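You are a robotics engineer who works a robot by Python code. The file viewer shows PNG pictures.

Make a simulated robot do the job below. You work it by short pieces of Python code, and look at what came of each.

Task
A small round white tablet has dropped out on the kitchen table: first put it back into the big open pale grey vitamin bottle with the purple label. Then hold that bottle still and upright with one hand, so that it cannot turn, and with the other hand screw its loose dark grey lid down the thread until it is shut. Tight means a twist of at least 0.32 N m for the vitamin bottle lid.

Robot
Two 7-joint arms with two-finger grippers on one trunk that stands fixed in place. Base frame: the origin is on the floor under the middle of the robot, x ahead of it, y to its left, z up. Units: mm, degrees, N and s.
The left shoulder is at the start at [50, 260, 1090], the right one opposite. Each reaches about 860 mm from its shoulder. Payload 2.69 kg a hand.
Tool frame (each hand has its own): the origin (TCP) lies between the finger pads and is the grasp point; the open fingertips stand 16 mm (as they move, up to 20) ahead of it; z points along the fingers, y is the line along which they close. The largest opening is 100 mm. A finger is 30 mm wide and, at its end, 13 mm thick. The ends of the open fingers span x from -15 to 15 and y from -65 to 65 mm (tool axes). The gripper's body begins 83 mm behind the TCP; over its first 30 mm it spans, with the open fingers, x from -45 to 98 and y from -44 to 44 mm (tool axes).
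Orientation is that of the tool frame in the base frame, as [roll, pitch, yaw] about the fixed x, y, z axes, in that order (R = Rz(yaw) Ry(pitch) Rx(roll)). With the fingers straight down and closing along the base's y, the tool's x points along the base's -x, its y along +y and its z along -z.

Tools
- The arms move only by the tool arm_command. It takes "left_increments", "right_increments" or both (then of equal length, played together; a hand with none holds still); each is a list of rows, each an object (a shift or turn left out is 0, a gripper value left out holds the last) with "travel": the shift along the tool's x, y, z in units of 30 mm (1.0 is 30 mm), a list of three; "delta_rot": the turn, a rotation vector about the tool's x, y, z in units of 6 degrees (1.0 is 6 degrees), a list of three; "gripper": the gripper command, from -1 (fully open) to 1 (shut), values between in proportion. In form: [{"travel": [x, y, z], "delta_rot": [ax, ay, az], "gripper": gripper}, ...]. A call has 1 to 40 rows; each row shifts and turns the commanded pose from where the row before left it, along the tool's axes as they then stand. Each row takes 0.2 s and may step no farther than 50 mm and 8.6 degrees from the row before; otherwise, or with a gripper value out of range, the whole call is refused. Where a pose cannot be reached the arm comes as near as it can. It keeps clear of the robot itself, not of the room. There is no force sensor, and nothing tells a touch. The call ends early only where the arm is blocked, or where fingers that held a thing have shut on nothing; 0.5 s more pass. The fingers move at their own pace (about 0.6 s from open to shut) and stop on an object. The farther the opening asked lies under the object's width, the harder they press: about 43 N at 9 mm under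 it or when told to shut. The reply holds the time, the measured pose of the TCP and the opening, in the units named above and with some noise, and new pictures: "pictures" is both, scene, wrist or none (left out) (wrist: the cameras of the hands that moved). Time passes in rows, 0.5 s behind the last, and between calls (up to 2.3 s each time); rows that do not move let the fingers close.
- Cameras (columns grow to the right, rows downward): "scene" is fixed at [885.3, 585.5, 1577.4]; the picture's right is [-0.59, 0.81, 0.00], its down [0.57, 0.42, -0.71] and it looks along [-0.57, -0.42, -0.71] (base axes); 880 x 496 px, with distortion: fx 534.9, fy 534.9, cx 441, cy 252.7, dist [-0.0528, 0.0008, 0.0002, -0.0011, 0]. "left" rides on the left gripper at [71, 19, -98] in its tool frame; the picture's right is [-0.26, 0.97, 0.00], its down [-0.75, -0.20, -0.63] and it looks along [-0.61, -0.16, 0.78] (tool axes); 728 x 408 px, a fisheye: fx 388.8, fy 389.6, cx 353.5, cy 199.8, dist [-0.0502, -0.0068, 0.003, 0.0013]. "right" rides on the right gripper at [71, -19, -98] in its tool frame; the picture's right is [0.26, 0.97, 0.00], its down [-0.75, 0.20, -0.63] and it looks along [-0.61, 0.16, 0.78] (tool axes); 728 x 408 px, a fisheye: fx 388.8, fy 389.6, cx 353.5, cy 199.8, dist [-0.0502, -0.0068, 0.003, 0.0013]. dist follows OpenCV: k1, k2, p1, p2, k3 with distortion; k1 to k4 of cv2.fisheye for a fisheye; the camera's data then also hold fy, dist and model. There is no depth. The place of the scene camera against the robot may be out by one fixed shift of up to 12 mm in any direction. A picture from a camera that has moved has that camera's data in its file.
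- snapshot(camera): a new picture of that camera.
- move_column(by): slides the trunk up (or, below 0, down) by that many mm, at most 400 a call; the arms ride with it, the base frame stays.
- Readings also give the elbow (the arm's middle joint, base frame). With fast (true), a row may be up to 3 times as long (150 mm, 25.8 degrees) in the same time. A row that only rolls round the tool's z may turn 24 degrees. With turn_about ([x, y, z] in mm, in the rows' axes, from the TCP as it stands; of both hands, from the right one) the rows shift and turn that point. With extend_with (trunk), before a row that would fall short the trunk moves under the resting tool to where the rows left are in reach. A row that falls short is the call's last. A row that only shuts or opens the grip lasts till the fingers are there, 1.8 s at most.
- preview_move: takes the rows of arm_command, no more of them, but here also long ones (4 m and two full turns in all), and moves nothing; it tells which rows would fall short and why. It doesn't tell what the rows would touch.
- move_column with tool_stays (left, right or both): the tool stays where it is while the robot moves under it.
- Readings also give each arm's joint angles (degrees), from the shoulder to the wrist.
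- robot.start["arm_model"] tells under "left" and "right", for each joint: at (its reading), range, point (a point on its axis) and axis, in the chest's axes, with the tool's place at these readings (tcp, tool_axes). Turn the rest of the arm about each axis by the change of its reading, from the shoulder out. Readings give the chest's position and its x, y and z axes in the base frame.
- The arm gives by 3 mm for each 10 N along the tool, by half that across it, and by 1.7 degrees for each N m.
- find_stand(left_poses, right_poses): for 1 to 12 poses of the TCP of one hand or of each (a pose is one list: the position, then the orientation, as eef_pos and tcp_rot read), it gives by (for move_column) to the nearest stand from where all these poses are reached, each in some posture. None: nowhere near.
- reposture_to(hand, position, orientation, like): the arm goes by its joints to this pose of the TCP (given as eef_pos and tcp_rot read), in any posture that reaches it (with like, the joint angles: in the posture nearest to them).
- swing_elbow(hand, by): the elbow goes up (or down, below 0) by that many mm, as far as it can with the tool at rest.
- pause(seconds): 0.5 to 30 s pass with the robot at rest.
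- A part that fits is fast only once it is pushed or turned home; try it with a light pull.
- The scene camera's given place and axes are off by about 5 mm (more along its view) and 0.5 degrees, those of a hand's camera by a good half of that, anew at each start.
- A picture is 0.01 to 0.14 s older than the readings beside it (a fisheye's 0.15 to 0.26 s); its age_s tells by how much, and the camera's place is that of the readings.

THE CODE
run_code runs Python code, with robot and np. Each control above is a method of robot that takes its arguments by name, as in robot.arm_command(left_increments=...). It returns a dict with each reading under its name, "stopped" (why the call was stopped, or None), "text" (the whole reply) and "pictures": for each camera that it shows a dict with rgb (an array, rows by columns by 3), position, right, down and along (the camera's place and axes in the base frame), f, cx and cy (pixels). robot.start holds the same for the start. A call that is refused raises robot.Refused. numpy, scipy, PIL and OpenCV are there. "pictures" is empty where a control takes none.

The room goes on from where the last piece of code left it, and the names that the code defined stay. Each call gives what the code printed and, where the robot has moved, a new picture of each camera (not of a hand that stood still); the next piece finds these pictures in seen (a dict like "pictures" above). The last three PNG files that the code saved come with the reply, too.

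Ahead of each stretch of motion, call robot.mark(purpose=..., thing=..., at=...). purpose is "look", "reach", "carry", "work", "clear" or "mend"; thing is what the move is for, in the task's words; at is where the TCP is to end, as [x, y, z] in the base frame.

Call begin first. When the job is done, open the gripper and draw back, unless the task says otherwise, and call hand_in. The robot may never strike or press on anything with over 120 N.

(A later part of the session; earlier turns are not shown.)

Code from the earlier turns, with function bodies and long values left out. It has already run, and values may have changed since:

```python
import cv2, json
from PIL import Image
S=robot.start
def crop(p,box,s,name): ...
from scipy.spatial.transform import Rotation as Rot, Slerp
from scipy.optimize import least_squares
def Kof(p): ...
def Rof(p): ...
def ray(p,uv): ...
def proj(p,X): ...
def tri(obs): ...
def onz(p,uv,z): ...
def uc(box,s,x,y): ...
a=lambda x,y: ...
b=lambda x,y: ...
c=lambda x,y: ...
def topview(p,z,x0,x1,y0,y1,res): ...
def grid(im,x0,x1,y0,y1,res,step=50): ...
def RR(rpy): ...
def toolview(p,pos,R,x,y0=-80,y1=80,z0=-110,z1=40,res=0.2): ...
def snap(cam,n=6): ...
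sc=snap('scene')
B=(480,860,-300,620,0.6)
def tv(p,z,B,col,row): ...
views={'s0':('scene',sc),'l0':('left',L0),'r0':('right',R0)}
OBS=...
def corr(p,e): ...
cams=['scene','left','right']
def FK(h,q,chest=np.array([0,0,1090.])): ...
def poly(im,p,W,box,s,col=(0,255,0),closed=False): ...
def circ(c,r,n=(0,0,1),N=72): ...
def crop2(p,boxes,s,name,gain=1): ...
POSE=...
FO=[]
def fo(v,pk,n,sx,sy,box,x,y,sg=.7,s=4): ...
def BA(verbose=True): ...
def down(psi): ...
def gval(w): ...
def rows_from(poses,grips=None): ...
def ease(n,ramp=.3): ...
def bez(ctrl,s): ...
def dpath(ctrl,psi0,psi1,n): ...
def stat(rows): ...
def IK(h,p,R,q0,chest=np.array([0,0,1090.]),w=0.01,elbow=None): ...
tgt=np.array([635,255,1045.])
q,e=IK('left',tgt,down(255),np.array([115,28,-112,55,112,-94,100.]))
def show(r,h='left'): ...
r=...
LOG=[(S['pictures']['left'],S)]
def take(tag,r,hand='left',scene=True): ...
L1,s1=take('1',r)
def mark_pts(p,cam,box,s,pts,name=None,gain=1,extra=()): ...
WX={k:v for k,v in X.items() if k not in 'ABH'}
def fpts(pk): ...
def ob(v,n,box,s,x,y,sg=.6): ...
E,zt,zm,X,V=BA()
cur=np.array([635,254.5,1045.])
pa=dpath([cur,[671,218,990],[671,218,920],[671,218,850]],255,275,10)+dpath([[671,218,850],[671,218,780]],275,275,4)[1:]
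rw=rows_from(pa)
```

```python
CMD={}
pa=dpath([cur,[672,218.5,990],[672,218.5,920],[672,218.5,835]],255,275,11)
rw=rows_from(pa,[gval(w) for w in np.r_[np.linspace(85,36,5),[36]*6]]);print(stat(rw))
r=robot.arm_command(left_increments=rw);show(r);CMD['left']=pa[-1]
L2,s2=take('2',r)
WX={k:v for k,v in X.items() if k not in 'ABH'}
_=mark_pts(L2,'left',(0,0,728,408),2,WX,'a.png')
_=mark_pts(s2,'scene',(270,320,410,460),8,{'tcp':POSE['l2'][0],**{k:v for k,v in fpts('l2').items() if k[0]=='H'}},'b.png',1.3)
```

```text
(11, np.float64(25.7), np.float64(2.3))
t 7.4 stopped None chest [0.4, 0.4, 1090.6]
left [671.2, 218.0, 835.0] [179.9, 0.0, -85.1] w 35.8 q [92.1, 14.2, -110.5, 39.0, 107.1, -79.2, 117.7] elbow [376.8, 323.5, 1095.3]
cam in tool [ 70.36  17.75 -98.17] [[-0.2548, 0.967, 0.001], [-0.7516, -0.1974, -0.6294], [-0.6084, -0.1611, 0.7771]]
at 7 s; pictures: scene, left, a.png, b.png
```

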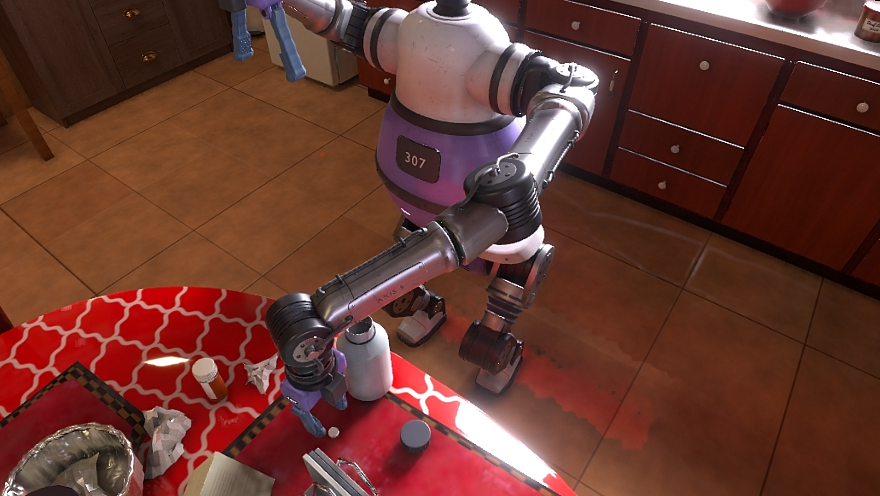

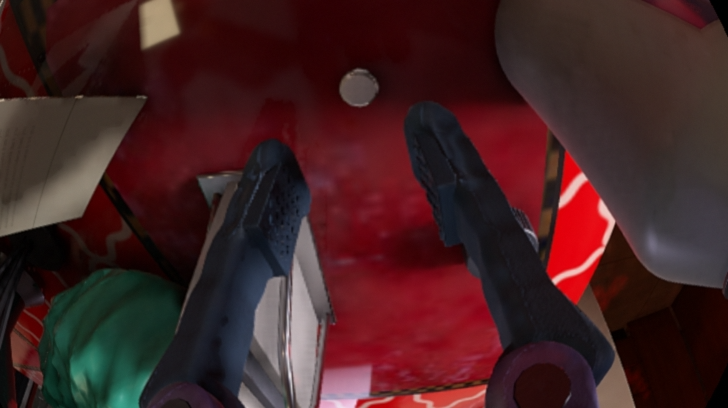

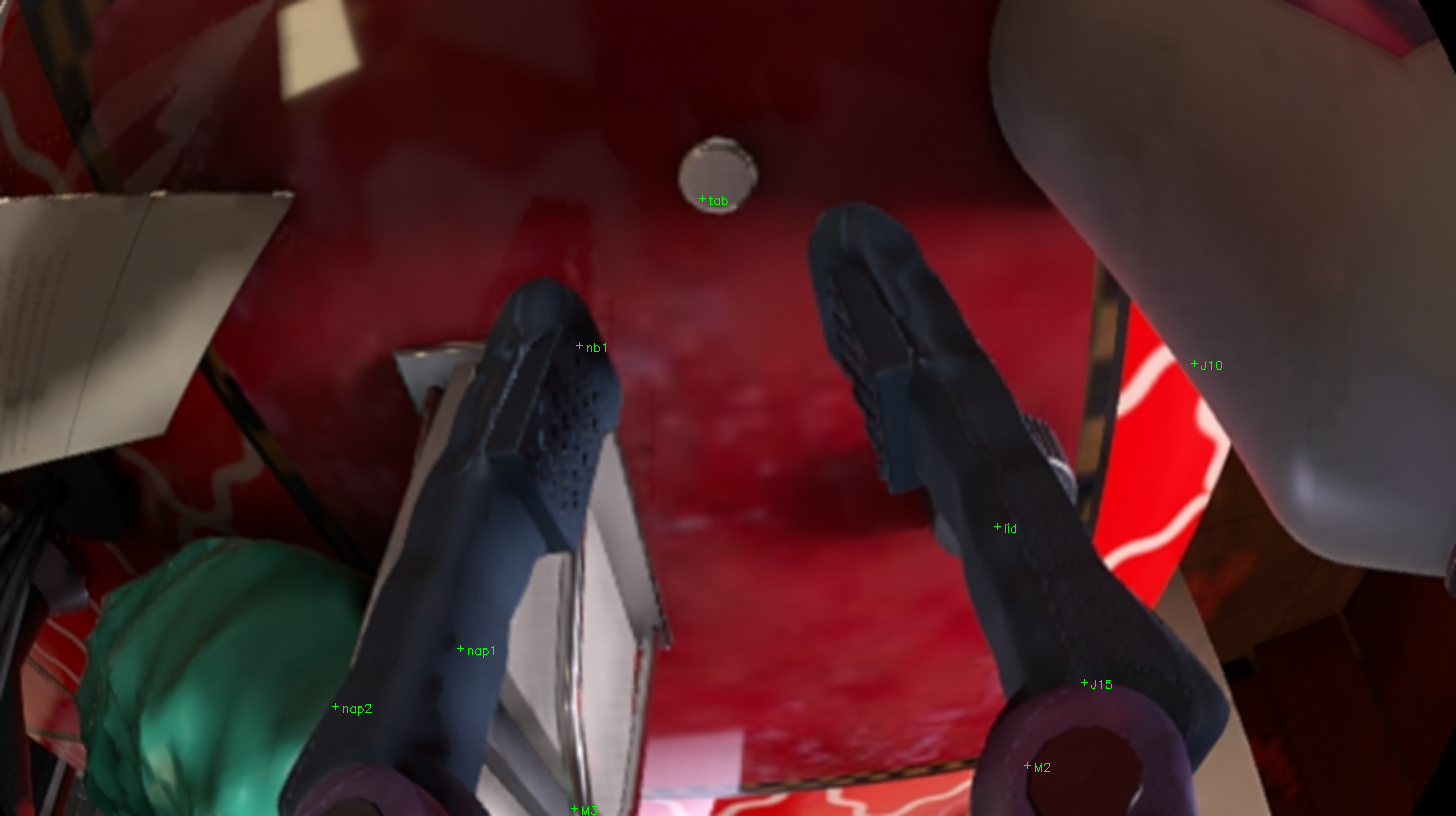

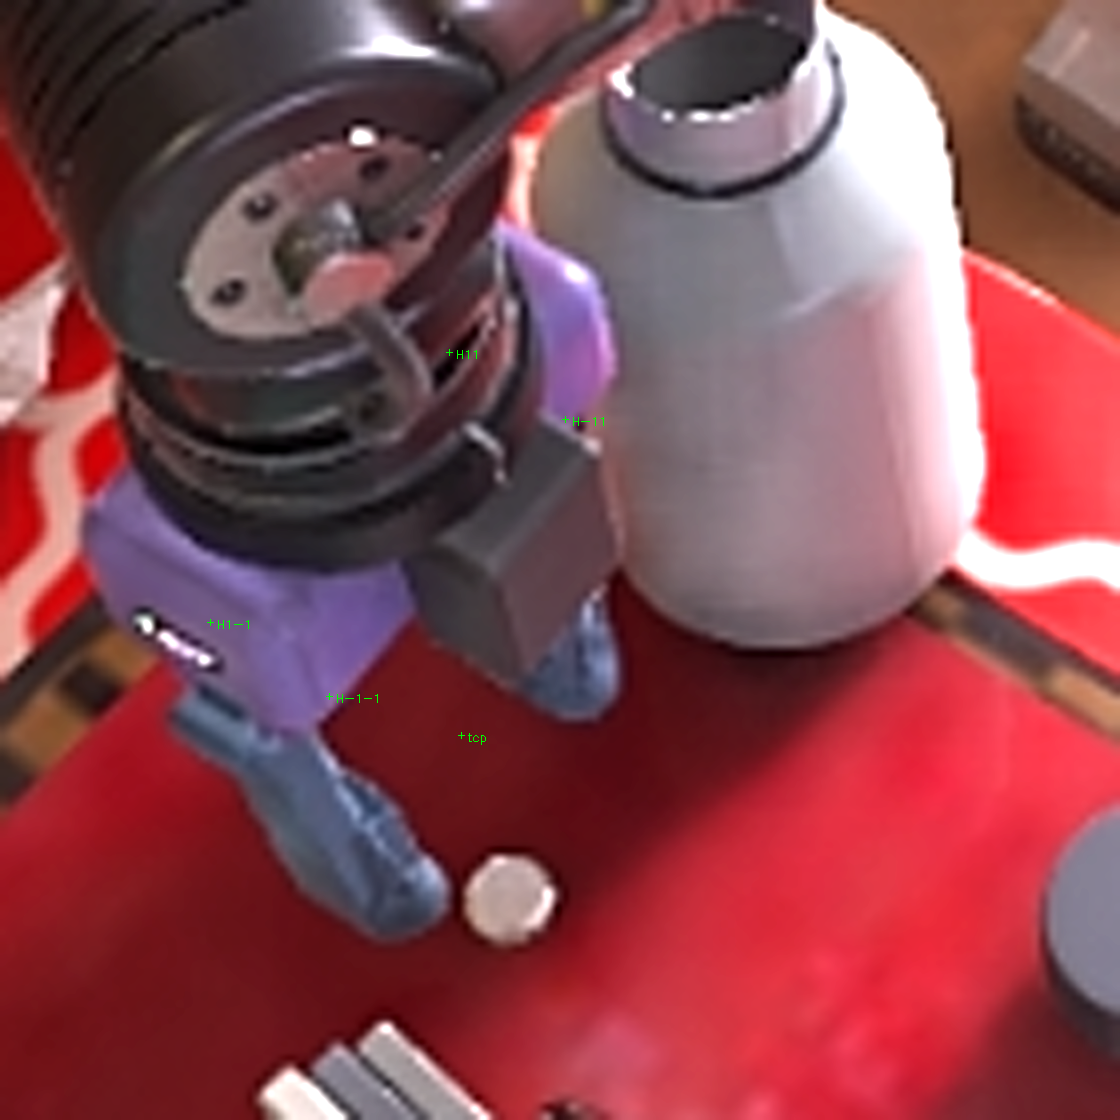

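```python
ob('l2','tab',(0,0),2,717.5,176,.6)
ob('l2','nb2',(0,0),2,669,645,1);ob('l1','nb2',(220,0),4,538,658,1);ob('l0','nb2',(150,80),5,1066,503,1)
ob('l2','nb3',(0,0),2,393,352,1);ob('l1','nb3',(220,0),4,82,324,1)
ob('l2','card',(0,0),2,295,193,1);ob('l1','card',(0,0),1,204,48,1);OBS.append(('s0','card',tv(sc,762,B,816,490),1));OBS.append(('r0','card',np.array([427,203.]),1.5))
def corr(p,e):
    R=Rof(p); R2=R@Rot.from_rotvec(np.radians(e[3:6])).as_matrix()
    q=dict(p); q['position']=p['position']+R@e[:3]; q['right'],q['down'],q['along']=R2.T
    if len(e)>6: q['f']=p['f']*(1+e[6]/100);q['fy']=p['fy']*(1+e[6]/100);q['cx']=p['cx']+e[7];q['cy']=p['cy']+e[8]
    return q
def BA(verbose=True,sf=1,sc_=2,sv=(.4,.06),se=2):
    names=sorted({o[1] for o in OBS}); names=[n for n in names if sum(o[1]==n for o in OBS)>1]
    X0=[tri([(views[o[0]][1],o[2]) for o in OBS if o[1]==n])[0] for n in names]
    names+=['A','B','H'];X0+=[[13,41,-29],[13,48,-4],[17,30,-80]]
    vs=list(views)
    def un(x): return {c:x[9*i:9*i+9] for i,c in enumerate(cams)},x[27],x[28],dict(zip(names,x[29:29+3*len(names)].reshape(-1,3))),dict(zip(vs,np.c_[x[29+3*len(names):].reshape(-1,6),np.zeros((len(vs),3))]))
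    def f(x,show=False):
        E,zt,zm,X,V=un(x); r=[]
        for v,(c,p) in views.items():
            oo=[o for o in OBS if o[0]==v and o[1] in X]
            if oo:
                e=proj(corr(p,E[c]+V[v]),np.array([X[o[1]] for o in oo]))-np.array([o[2] for o in oo])
                r+=list((e/np.array([o[3] for o in oo])[:,None]).ravel())
                if show: print(v,V[v][:6],[(o[1],ee.round(1).tolist()) for o,ee in zip(oo,e) if np.abs(ee).max()>1.2])
            oo=[o for o in FO if o[0]==v]
            if oo:
                e=proj(corr(p,E[c]+V[v]*0),np.array([POSE[o[1]][0]+POSE[o[1]][1]@(X[o[2]]*[o[3],o[4],1]) for o in oo]))-np.array([o[5] for o in oo])
                r+=list((e/np.array([o[6] for o in oo])[:,None]).ravel())
                if show: print(v,'finger',e.round(1).tolist())
        for v,(c,p) in views.items(): r+=list(V[v][:6]/np.repeat(sv,3)*(50 if c=='scene' else 1))
        for n in names:
            if n[0]=='J': r.append((X[n][2]-zt)/.2)
            if n[0]=='M': r.append((X[n][2]-zm)/.3)
        r.append((zm-zt-2)/1.5)
        r+=list(E['scene']/[8,8,9,.35,.35,.35,sf,sc_,sc_])
        for c in('left','right'): r+=list(E[c]/[se,se,5,.25,.25,.25,sf,sc_,sc_])
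        return np.array(r)
    s=least_squares(f,np.r_[np.zeros(27),750,752,np.ravel(X0),np.zeros(6*len(vs))],loss='soft_l1',f_scale=2,x_scale='jac',max_nfev=60)
    sd=np.sqrt(np.diag(np.linalg.inv(s.jac.T@s.jac)))
    E,zt,zm,X,V=un(s.x); sE,szt,szm,sX,_=un(sd)
    if verbose: f(s.x,True)
    print('cost',round(s.cost,1),len(s.fun)-len(s.x),'zt',zt.round(1),szt.round(1),'zm',zm.round(1),szm.round(1),'tab',X['tab'])
    if verbose:
        for c in cams: print(c,E[c],sE[c])
        for n in names:
            if n[0] not in 'JM': print(n,X[n],sX[n])
    return E,zt,zm,X,V
_=BA(True,.01,.01)
_=BA(True,.01,.01,(1,.3))
E,zt,zm,X,V=BA()
crop2(L2,[(325,55,395,120)],12,'a.png',1.5)
```

```text
s0 [ 0.  0.  0. -0.  0. -0.] []
s0 finger [[0.4, 0.7], [0.5, 1.0], [-0.6, 0.1], [-0.2, 0.3], [-1.0, -0.4], [-0.0, -2.6], [-0.6, -2.4], [-0.4, -0.5]]
l0 [-0.17  0.39  0.01 -0.09 -0.04 -0.01] [('J10', [-0.1, 1.7]), ('wire', [-0.2, 1.3]), ('nap2', [0.5, 2.0])]
l0 finger [[-0.5, -0.0], [0.3, 0.0], [0.2, 1.1], [-0.1, -0.0], [0.5, -0.3], [0.3, -0.4], [-0.2, -0.2]]
r0 [-0.11 -0.09 -0.21  0.01 -0.01 -0.03] [('J9', [-0.3, 1.3]), ('card', [-1.1, -3.3])]
r0 finger [[0.0, 0.4], [0.6, -0.5], [0.4, -0.2], [-0.1, -0.2], [-0.1, -0.1], [-0.4, 0.7], [0.0, -0.2], [0.3, 1.1]]
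l1 [ 0.6  -1.56  0.1   0.44  0.05  0.09] [('tab', [1.3, -1.2]), ('card', [1.4, -1.6])]
l2 [-0.92  0.68 -0.02 -0.04 -0.05 -0.02] []
cost 81.2 122 zt 757.6 2.6 zm 759.2 2.7 tab [670.01 216.19 764.06]
scene [ 2.95  8.63 -1.06  0.01 -0.03  0.11 -0.   -0.   -0.  ] [1.54 2.12 1.78 0.13 0.13 0.08 0.01 0.01 0.01]
left [ 0.74 -0.73  2.07  0.05 -0.11  0.25  0.    0.    0.  ] [0.2  1.3  1.78 0.12 0.08 0.08 0.01 0.01 0.01]
right [ 2.78  0.53 -6.61 -0.02  0.26 -0.03 -0.   -0.   -0.  ] [0.22 1.3  1.82 0.11 0.09 0.08 0.01 0.01 0.01]
card [779.64 196.05 760.28] [1.22 0.88 2.79]
lid [599.3  328.45 778.84] [0.73 0.75 2.64]
mouth [563.47 198.77 924.36] [0.9  0.94 2.51]
nap1 [724.5  255.81 852.35] [1.02 0.96 2.97]
nap2 [749.25 254.83 866.83] [1.04 0.92 2.81]
nb1 [710.82 253.46 759.61] [1.54 1.11 3.84]
nb2 [720.95 403.38 761.91] [1.01 1.52 2.75]
nb3 [770.98 250.93 759.56] [2.08 1.77 3.92]
tab [670.01 216.19 764.06] [0.63 0.65 2.57]
wire [719.64 326.62 885.53] [1.03 1.01 2.78]
A [ 10.54  43.94 -22.11] [0.13 0.36 2.06]
B [10.11 52.32  5.61] [0.58 0.63 2.3 ]
H [ 13.34  31.99 -76.91] [0.6  0.27 2.11]
s0 [ 0.  0.  0. -0.  0. -0.] []
s0 finger [[0.5, 0.7], [0.6, 0.8], [-0.4, 0.0], [-0.0, 0.2], [-1.0, 0.1], [-0.0, -2.2], [-0.7, -2.0], [-0.3, -0.2]]
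l0 [-0.65  0.62  0.49 -0.2  -0.16  0.1 ] [('J10', [-0.1, 1.6])]
l0 finger [[-0.6, -0.3], [0.1, -0.2], [0.1, 0.8], [0.0, 0.2], [0.5, -0.1], [0.3, -0.2], [-0.1, -0.1]]
r0 [-0.08 -0.15 -1.37 -0.08 -0.06 -0.13] [('card', [-0.4, -3.4])]
r0 finger [[-0.1, 0.6], [0.5, -0.4], [0.3, -0.1], [-0.1, -0.1], [-0.1, -0.3], [-0.4, 0.5], [0.0, -0.5], [0.4, 0.9]]
l1 [ 0.15 -0.98  0.92  0.63 -0.11  0.58] []
l2 [-0.91  0.85 -0.3  -0.23 -0.25 -0.23] []
cost 48.6 122 zt 759.5 2.8 zm 760.9 2.9 tab [670.62 215.94 766.39]
scene [ 4.71  8.76 -0.29  0.05 -0.19  0.17 -0.    0.   -0.  ] [1.94 2.31 1.82 0.16 0.17 0.09 0.01 0.01 0.01]
left [ 0.61 -0.67  2.26  0.01 -0.04  0.17  0.    0.    0.  ] [0.32 1.31 1.8  0.17 0.15 0.1  0.01 0.01 0.01]
right [ 2.82  0.56 -6.39 -0.07  0.25  0.03 -0.   -0.   -0.  ] [0.33 1.31 1.83 0.18 0.15 0.1  0.01 0.01 0.01]
card [779.06 196.12 763.15] [1.5  1.14 2.98]
lid [599.82 327.69 780.92] [1.1  0.9  2.82]
mouth [563.81 198.37 925.5 ] [1.08 1.07 2.6 ]
nap1 [724.25 255.09 852.8 ] [1.22 1.07 3.05]
nap2 [748.95 253.95 867.43] [1.23 1.04 2.86]
nb1 [709.95 252.47 762.78] [1.75 1.25 3.94]
nb2 [720.79 401.38 764.82] [1.56 1.55 3.19]
nb3 [768.35 248.8  765.67] [2.23 1.79 4.05]
tab [670.62 215.94 766.39] [1.03 0.9  2.79]
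wire [719.75 325.59 886.52] [1.19 1.08 2.81]
A [ 10.51  43.81 -22.23] [0.13 0.37 2.08]
B [10.17 52.09  5.25] [0.61 0.66 2.33]
H [ 13.31  31.91 -76.86] [0.66 0.3  2.13]
s0 [ 0.  0. -0. -0.  0. -0.] [('J10', [1.3, -0.2])]
s0 finger [[0.6, 0.8], [0.4, 0.8], [-0.6, 0.0], [-0.3, 0.3], [-1.2, 0.3], [0.1, -2.5], [-0.9, -2.0], [-0.5, -0.5]]
l0 [-0.16  0.4  -0.04 -0.1  -0.03 -0.02] [('J10', [-0.1, 1.6]), ('wire', [-0.4, 1.5]), ('nap2', [0.3, 2.1])]
l0 finger [[-0.5, -0.1], [0.2, -0.0], [0.3, 1.0], [-0.0, 0.0], [0.4, -0.2], [0.3, -0.3], [-0.2, -0.2]]
r0 [-0.11 -0.11 -0.04  0.01 -0.03 -0.04] [('card', [-0.9, -3.3])]
r0 finger [[0.0, 0.4], [0.7, -0.5], [0.5, -0.2], [-0.3, -0.2], [0.0, -0.0], [-0.4, 0.7], [0.1, -0.3], [0.2, 1.2]]
l1 [ 0.59 -1.45  0.12  0.36  0.05  0.09] [('tab', [1.4, -1.1]), ('card', [1.4, -1.6])]
l2 [-0.93  0.57 -0.04 -0.04 -0.05 -0.02] []
cost 77.7 122 zt 756.8 2.7 zm 758.7 2.8 tab [669.93 216.19 763.73]
scene [ 2.54  9.15  4.31  0.09 -0.06  0.13 -0.86 -0.79 -0.11] [1.88 2.28 4.45 0.18 0.21 0.09 0.68 1.65 1.76]
left [ 0.58 -0.4   2.63 -0.   -0.03  0.23 -0.48 -0.09  0.78] [0.24 1.31 1.84 0.2  0.19 0.09 0.32 1.34 1.33]
right [ 2.96  0.75 -5.75 -0.    0.09 -0.04 -0.68 -0.41 -0.03] [0.25 1.31 1.87 0.19 0.2  0.08 0.31 1.37 1.28]
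card [779.8  195.87 760.24] [1.27 0.89 2.82]
lid [598.86 328.79 778.57] [0.8  0.86 2.7 ]
mouth [563.16 198.66 924.49] [0.93 0.97 2.55]
nap1 [724.47 255.95 852.84] [1.03 0.98 3.  ]
nap2 [749.27 255.04 867.29] [1.06 0.95 2.84]
nb1 [711.03 253.66 758.83] [1.55 1.15 3.92]
nb2 [720.91 404.34 761.47] [1.02 1.68 2.78]
nb3 [771.26 251.08 759.19] [2.1  1.79 3.93]
tab [669.93 216.19 763.73] [0.65 0.68 2.63]
wire [719.57 326.99 886.03] [1.05 1.08 2.82]
A [ 10.51  43.83 -22.39] [0.13 0.37 2.07]
B [ 9.95 52.38  5.55] [0.6  0.66 2.31]
H [ 13.53  31.71 -77.05] [0.63 0.3  2.12]
at 7 s; pictures: a.png
```

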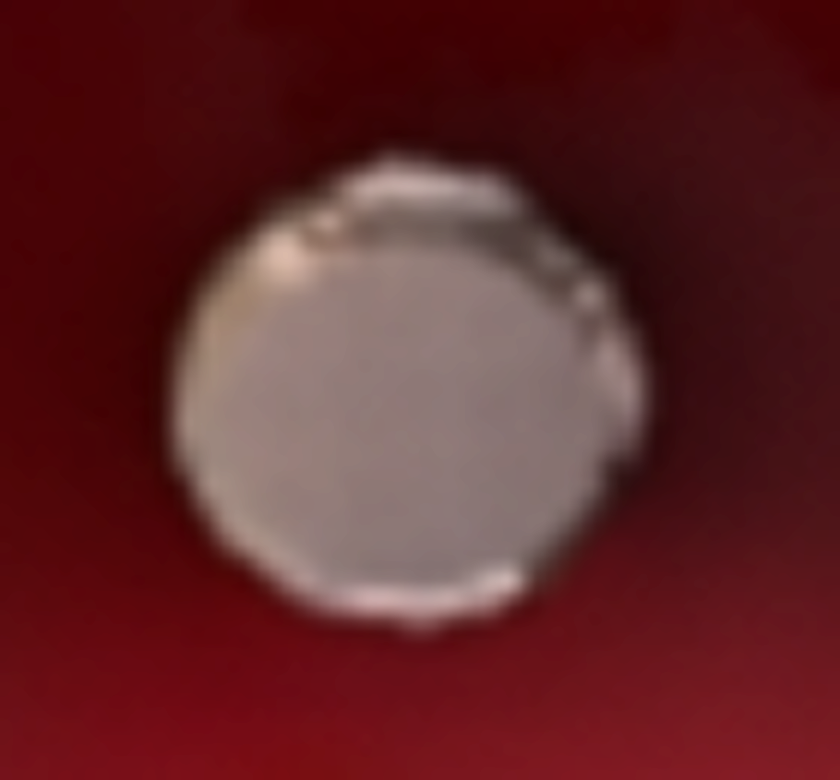

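```python
OBS[:]=[o for o in OBS if not(o[0]=='r0' and o[1]=='card')]
def vpose(pk,V):
    t,R=POSE[pk];p=views[pk][1];Rc=Rof(p);D=Rc@Rot.from_rotvec(np.radians(V[pk][3:6])).as_matrix()@Rc.T
    return p['position']+Rc@V[pk][:3]+D@(t-p['position']),D@R
def cleanpose():
    ms=[(RR(r['left_tcp_rot']).T@(p['position']-np.array(r['left_eef_pos'])),RR(r['left_tcp_rot']).T@Rof(p)) for p,r in LOG]
    mt=np.mean([m[0] for m in ms],0);mR=Rot.from_matrix([m[1] for m in ms]).mean().as_matrix()
    for v,(c,p) in views.items():
        if c=='left': R=Rof(p)@mR.T;POSE[v]=(p['position']-R@mt,R)
    return mt,mR
mt,mR=cleanpose();print(mt)
def BA(verbose=True,sf=.2,sc_=.3,sv=(1,.3),se=2):
    names=sorted({o[1] for o in OBS}); names=[n for n in names if sum(o[1]==n for o in OBS)>1]
    X0=[tri([(views[o[0]][1],o[2]) for o in OBS if o[1]==n])[0] for n in names]
    names+=['A','B','H'];X0+=[[11,43,-24],[10,52,4],[14,31,-78]]
    vs=list(views)
    def un(x): return {c:x[9*i:9*i+9] for i,c in enumerate(cams)},x[27],x[28],dict(zip(names,x[29:29+3*len(names)].reshape(-1,3))),dict(zip(vs,np.c_[x[29+3*len(names):].reshape(-1,6),np.zeros((len(vs),3))]))
    def f(x,show=False):
        E,zt,zm,X,V=un(x); r=[]
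        PP={k:vpose(k,V) for k in {o[1] for o in FO}}
        for v,(c,p) in views.items():
            pc=corr(p,E[c]+V[v])
            oo=[o for o in OBS if o[0]==v and o[1] in X]
            if oo:
                e=proj(pc,np.array([X[o[1]] for o in oo]))-np.array([o[2] for o in oo])
                r+=list((e/np.array([o[3] for o in oo])[:,None]).ravel())
                if show: print(v,V[v][:6],[(o[1],ee.round(1).tolist()) for o,ee in zip(oo,e) if np.abs(ee).max()>1.2])
            oo=[o for o in FO if o[0]==v]
            if oo:
                e=proj(pc,np.array([PP[o[1]][0]+PP[o[1]][1]@(X[o[2]]*[o[3],o[4],1]) for o in oo]))-np.array([o[5] for o in oo])
                r+=list((e/np.array([o[6] for o in oo])[:,None]).ravel())
                if show: print(v,'finger',e.round(1).tolist())
        for v,(c,p) in views.items(): r+=list(V[v][:6]/np.repeat(sv,3)*(50 if c=='scene' else 1))
        for n in names:
            if n[0]=='J': r.append((X[n][2]-zt)/.2)
            if n[0]=='M': r.append((X[n][2]-zm)/.3)
        r.append((zm-zt-1.5)/1.5)
        r+=list(E['scene']/[8,8,9,.35,.35,.35,sf,sc_,sc_])
        for c in('left','right'): r+=list(E[c]/[se,se,5,.25,.25,.25,sf,sc_,sc_])
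        return np.array(r)
    s=least_squares(f,np.r_[np.zeros(27),758,760,np.ravel(X0),np.zeros(6*len(vs))],loss='soft_l1',f_scale=2,x_scale='jac',max_nfev=40)
    sd=np.sqrt(np.diag(np.linalg.inv(s.jac.T@s.jac)))
    E,zt,zm,X,V=un(s.x); sE,szt,szm,sX,_=un(sd)
    if verbose: f(s.x,True)
    print('cost',round(s.cost,1),len(s.fun)-len(s.x),'zt',zt.round(1),szt.round(1),'zm',zm.round(1),szm.round(1),'tab',X['tab'])
    if verbose:
        for c in cams: print(c,E[c],sE[c])
        for n in names:
            if n[0] not in 'JM': print(n,X[n],sX[n])
    return E,zt,zm,X,V
E,zt,zm,X,V=BA()
def cam(v): return corr(views[v][1],E[views[v][0]]+V[v])
B2=(520,800,130,450,0.4)
def enh(im):
    g=im[...,0].astype(np.float32)+im[...,1]+im[...,2]+10
    h=np.log(g)-cv2.GaussianBlur(np.log(g),(0,0),20)
    return np.clip(128+h*700,0,255).astype(np.uint8)
T={v:topview(cam(v),zm,*B2) for v in('s0','l0','l1','l2')}
G={v:grid(np.dstack([enh(T[v])]*3),*B2,50) for v in T}
Image.fromarray(np.vstack([np.hstack([G['s0'],G['l0']]),np.hstack([G['l1'],G['l2']])])).save('a.png')
Image.fromarray(toolview(cam('l0'),*vpose('l0',V),9)).save('b.png')
q=cam('l2');q['rgb']=np.clip(q['rgb']*2.2,0,255).astype(np.uint8)
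Image.fromarray(toolview(q,*vpose('l2',V),9)).save('c.png')
```

```text
[ 70.45  18.   -97.87]
s0 [ 0.  0.  0. -0. -0.  0.] []
s0 finger [[0.4, 0.3], [0.1, 0.7], [-0.5, -0.5], [-0.2, -0.1], [-0.0, -0.3], [0.2, -0.5], [-0.6, -0.1], [0.1, 0.5]]
l0 [-0.81  0.55 -0.57 -0.18 -0.11  0.02] [('J10', [-0.1, 1.4])]
l0 finger [[-0.6, -0.4], [0.1, -0.3], [0.1, 0.7], [0.0, 0.3], [0.5, 0.0], [0.4, -0.1], [-0.2, -0.2]]
r0 [ 0.18 -0.39 -0.38 -0.07 -0.05 -0.18] [('J9', [-0.2, 1.2])]
r0 finger [[-0.0, 0.5], [0.6, -0.4], [0.4, -0.1], [-0.2, -0.0], [-0.1, -0.3], [-0.5, 0.5], [-0.0, -0.5], [0.3, 0.8]]
l1 [ 0.17 -0.81  1.3   0.66 -0.04  0.6 ] []
l2 [-0.71  0.88 -0.1  -0.25 -0.17 -0.16] []
cost 38.5 120 zt 759.0 3.0 zm 760.3 3.0 tab [670.39 216.44 765.98]
scene [ 4.54  7.27  0.08 -0.03 -0.18  0.03 -0.04  0.   -0.02] [2.26 2.48 2.71 0.17 0.18 0.11 0.2  0.3  0.3 ]
left [ 0.33 -0.77  2.63  0.02 -0.02  0.22  0.12  0.01  0.02] [0.32 1.32 1.84 0.17 0.15 0.1  0.17 0.3  0.3 ]
right [ 2.72  0.79 -5.75 -0.07  0.28  0.03 -0.13 -0.05 -0.03] [0.34 1.32 1.86 0.18 0.16 0.1  0.17 0.3  0.3 ]
card [778.87 196.71 761.89] [1.66 1.26 3.1 ]
lid [599.6  328.11 780.77] [1.2  1.11 2.95]
mouth [563.68 198.52 925.42] [1.16 1.17 2.69]
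nap1 [723.96 255.56 852.53] [1.36 1.23 3.15]
nap2 [748.64 254.42 867.08] [1.39 1.21 2.95]
nb1 [709.62 253.05 762.59] [1.82 1.39 4.05]
nb2 [720.59 401.85 764.23] [1.65 1.74 3.25]
nb3 [768.27 249.51 764.55] [2.28 1.89 4.1 ]
tab [670.39 216.44 765.98] [1.1  1.05 2.93]
wire [719.42 325.91 886.28] [1.37 1.27 2.9 ]
A [ 10.44  43.52 -22.53] [0.13 0.38 2.09]
B [10.15 51.7   4.68] [0.61 0.67 2.34]
H [ 13.01  31.8  -76.71] [0.71 0.3  2.15]
at 7 s; pictures: a.png, b.png, c.png
```

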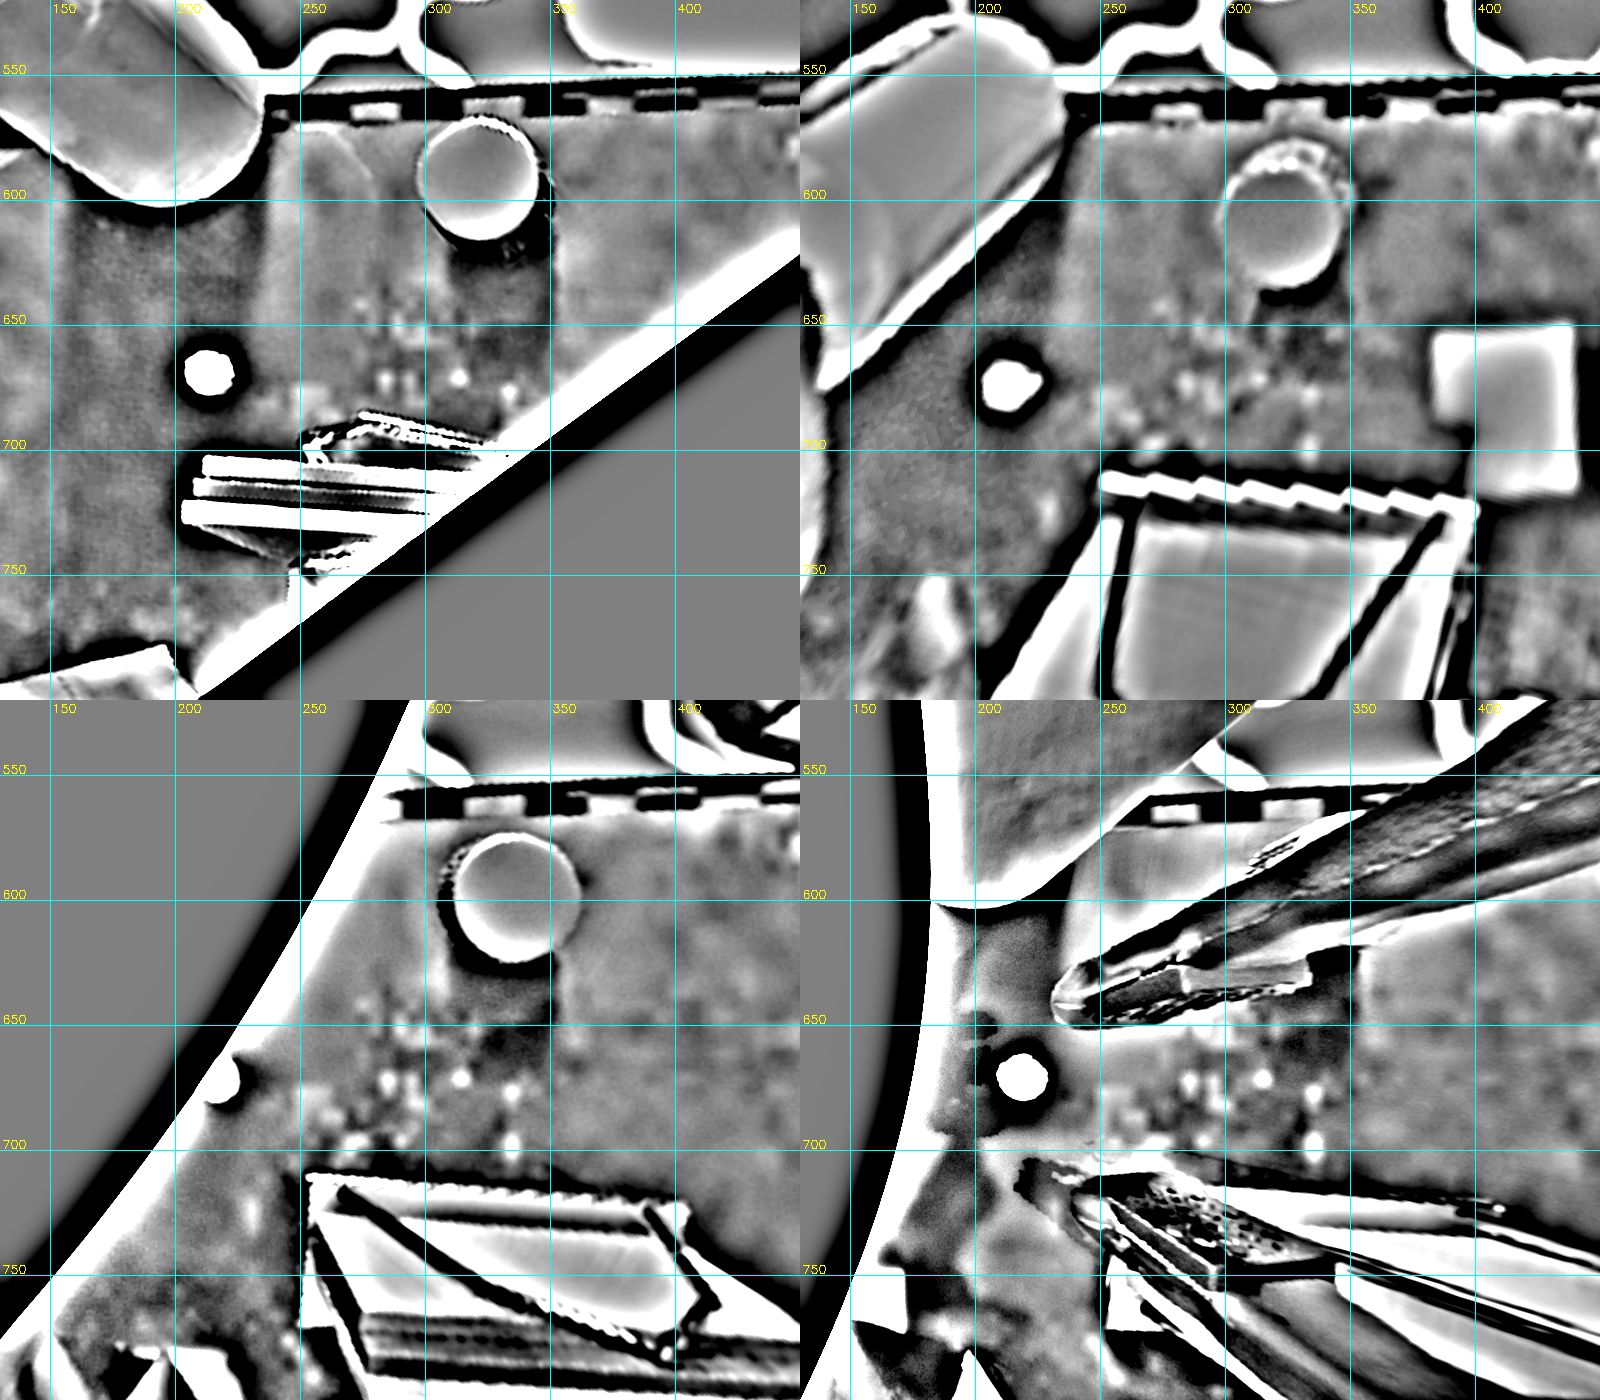

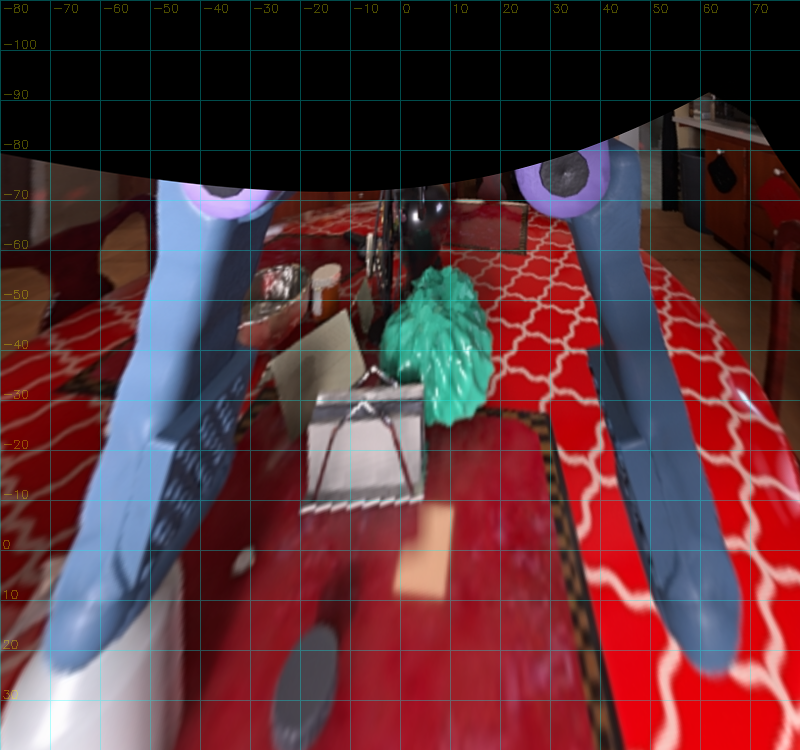

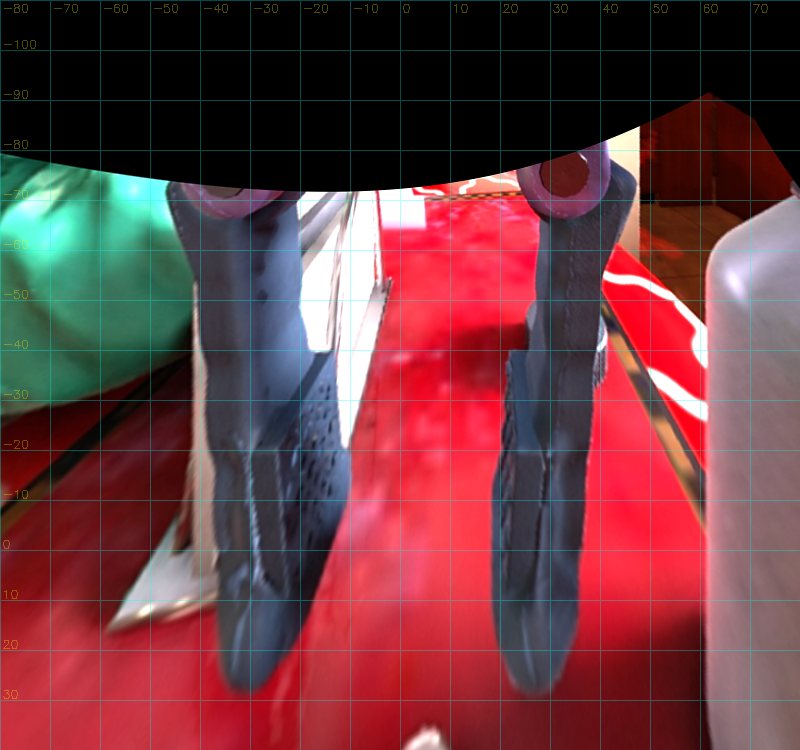

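```python
def addmat(vs,pts,ref='l2',z=None,half=14,pre='Ms',res=.4):
    z=zm if z is None else z
    for i,(x,y) in enumerate(pts):
        n=f'{pre}{x}_{y}'
        Bs=(x-half-20,x+half+20,y-half-20,y+half+20,res)
        def g(v):
            im=topview(cam(v),z,*Bs).astype(np.float32);h=np.log(im.sum(2)+10);return cv2.GaussianBlur(h,(0,0),2)-cv2.GaussianBlur(h,(0,0),12)
        m=int(20/res);k=int(6/res);t=g(ref)[m:-m,m:-m]
        if not any(o[0]==ref and o[1]==n for o in OBS): OBS.append((ref,n,proj(cam(ref),[x,y,z]),.5))
        for v in vs:
            c=cv2.matchTemplate(g(v)[m-k:-(m-k),m-k:-(m-k)],t,cv2.TM_CCOEFF_NORMED)
            c=cv2.resize(c,None,fx=5,fy=5,interpolation=cv2.INTER_CUBIC);_,mx,_,l=cv2.minMaxLoc(c)
            d=((np.array(l[::-1])+.5)/5-.5-k)*res;print(n,v,round(mx,2),d,end=' | ')
            if mx>.75 and np.abs(d).max()<5: OBS.append((v,n,proj(cam(v),[x+d[0],y+d[1],z]),.5))
        print()
addmat(['s0','l0','l1'],[(672,288),(672,314),(677,334),(660,420),(690,360)],half=9)
E,zt,zm,X,V=BA(False)
t,R=vpose('l2',V)
tab=onz(cam('l2'),uc((325,55),12,408,392),zm+3.3);print('tab',tab,'pose',t,'in tool',R.T@(tab-t),'tilt',R[:,2]*57.3)
off=t-CMD['left'][0];print('true-cmd',off)
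goal=np.r_[tab[:2],zm+21]-off;print(goal)
assert abs(goal[2]-781.5)<2.5 and np.linalg.norm(goal[:2]-[671,217])<4
pa=dpath([CMD['left'][0],goal+[0,0,25],goal],275,275,5)
rw=rows_from(pa,[gval(31)]*5)
r=robot.arm_command(left_increments=rw);show(r);CMD['left']=pa[-1]
L3,s3=take('3',r)
crop2(L3,[(240,70,500,260)],5,'a.png',1.8)
crop2(s3,[(280,380,380,470)],10,'b.png',1.5)
```

```text
Ms672_288 s0 0.98 [-0.64 -1.68] | Ms672_288 l0 0.95 [ 0.64 -1.36] | Ms672_288 l1 0.99 [-0.24 -0.64] | 
Ms672_314 s0 0.99 [-0.56 -1.68] | Ms672_314 l0 0.88 [-0.16 -2.16] | Ms672_314 l1 0.98 [-0.24 -0.64] | 
Ms677_334 s0 0.99 [-0.24 -1.84] | Ms677_334 l0 0.77 [ 0.96 -1.44] | Ms677_334 l1 0.97 [-0.24 -0.64] | 
Ms660_420 s0 0.37 [ 3.44 -5.36] | Ms660_420 l0 0.54 [-6.16 -3.44] | Ms660_420 l1 0.96 [-0.16 -0.24] | 
Ms690_360 s0 0.43 [6.16 6.16] | Ms690_360 l0 0.86 [ 2.24 -1.28] | Ms690_360 l1 0.84 [-1.68 -0.24] | 
cost 44.4 144 zt 759.7 2.8 zm 761.6 2.8 tab [670.36 216.53 766.26]
tab [670.3  216.73 764.94] pose [672.61 219.   836.45] in tool [ 2.38  2.88 71.49] tilt [  0.28   0.29 -57.3 ]
true-cmd [0.61 0.5  1.45]
[669.68 216.23 781.19]
t 8.9 stopped None chest [0.4, 0.4, 1090.6]
left [670.1, 216.1, 781.4] [179.9, 0.0, -85.1] w 31.0 q [86.5, 12.5, -109.8, 35.7, 105.0, -75.4, 116.8] elbow [376.4, 312.5, 1063.2]
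cam in tool [ 71.54  19.15 -98.17] [[-0.2595, 0.9657, 0.0008], [-0.7493, -0.2009, -0.631], [-0.6092, -0.1644, 0.7758]]
at 9 s; pictures: scene, left, a.png, b.png
```

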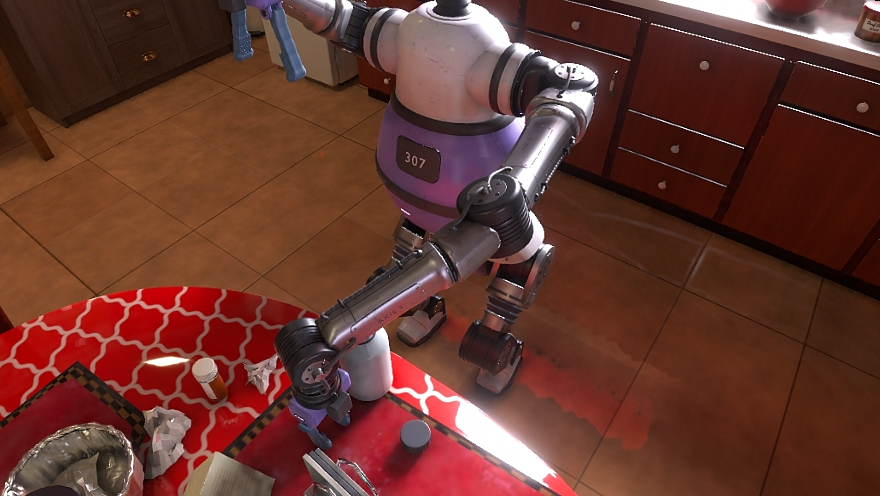

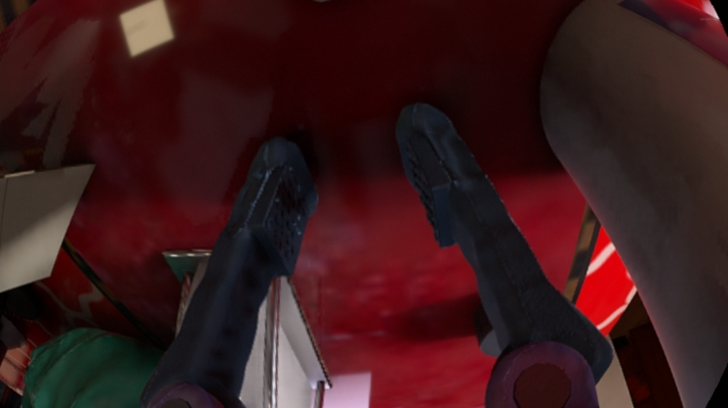

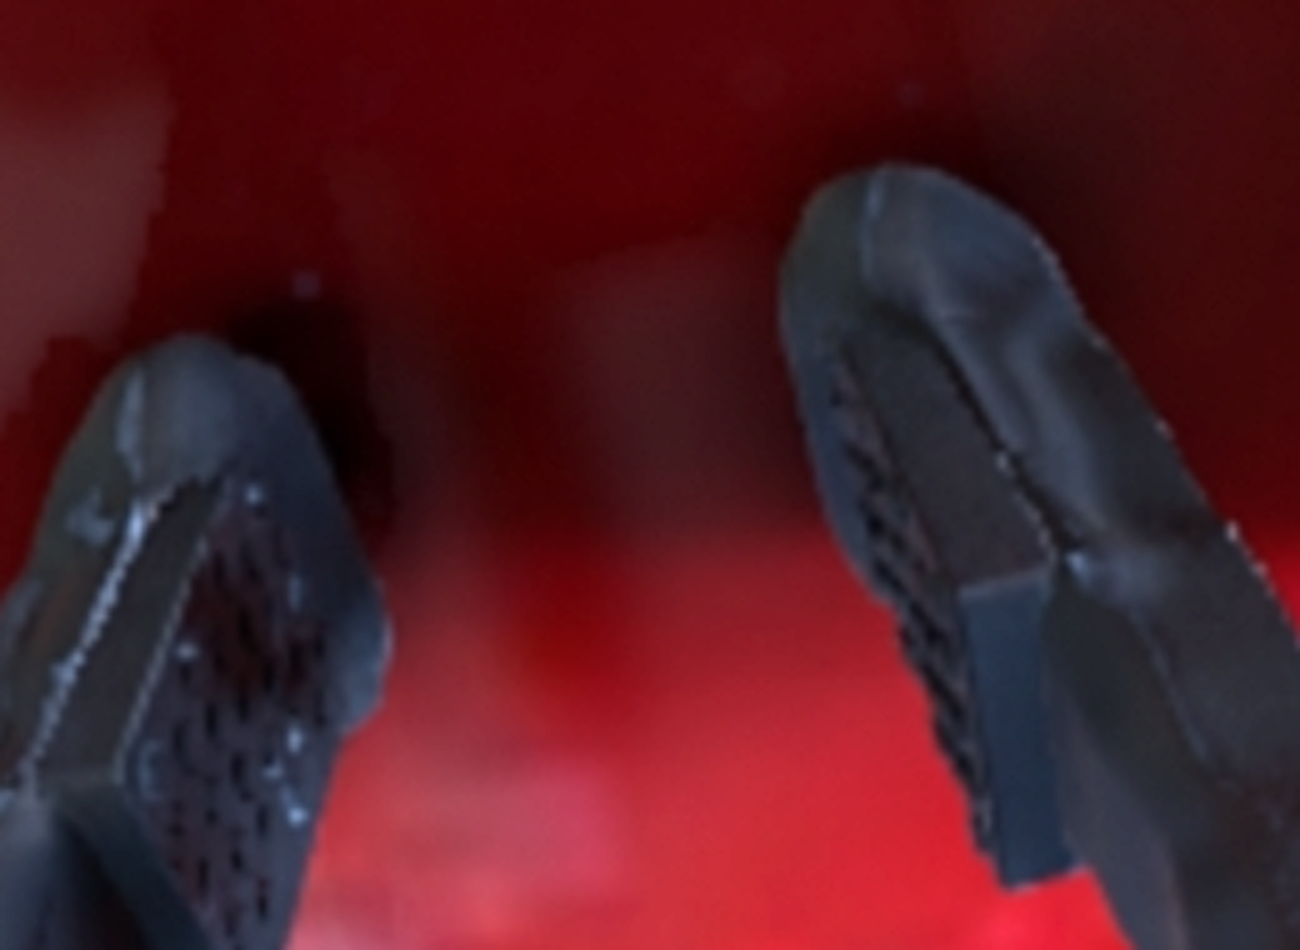

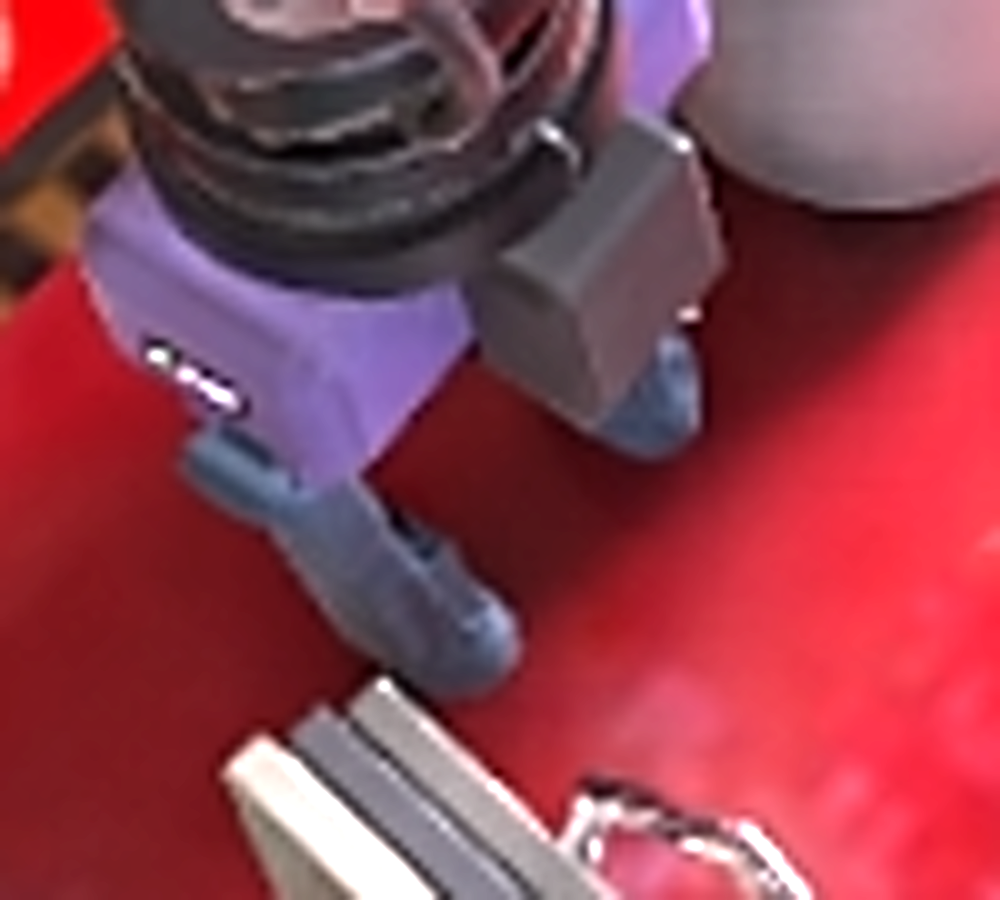

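```python
R3=snap('right')
crop2(R3,[(400,60,600,230)],5,'a.png',1.3)
crop2(L3,[(270,0,380,50)],10,'b.png',1.8)
Image.fromarray(np.hstack([cv2.resize(p['rgb'][300:496,220:450],None,fx=4,fy=4,interpolation=cv2.INTER_CUBIC) for p in (sc,s3)])).save('c.png')
V['l3']=V['l2'].copy()
print(onz(cam('l3'),(322,1),zm+5))
```

```text
[670.17 161.77 766.64]
at 9 s; pictures: a.png, b.png, c.png
```

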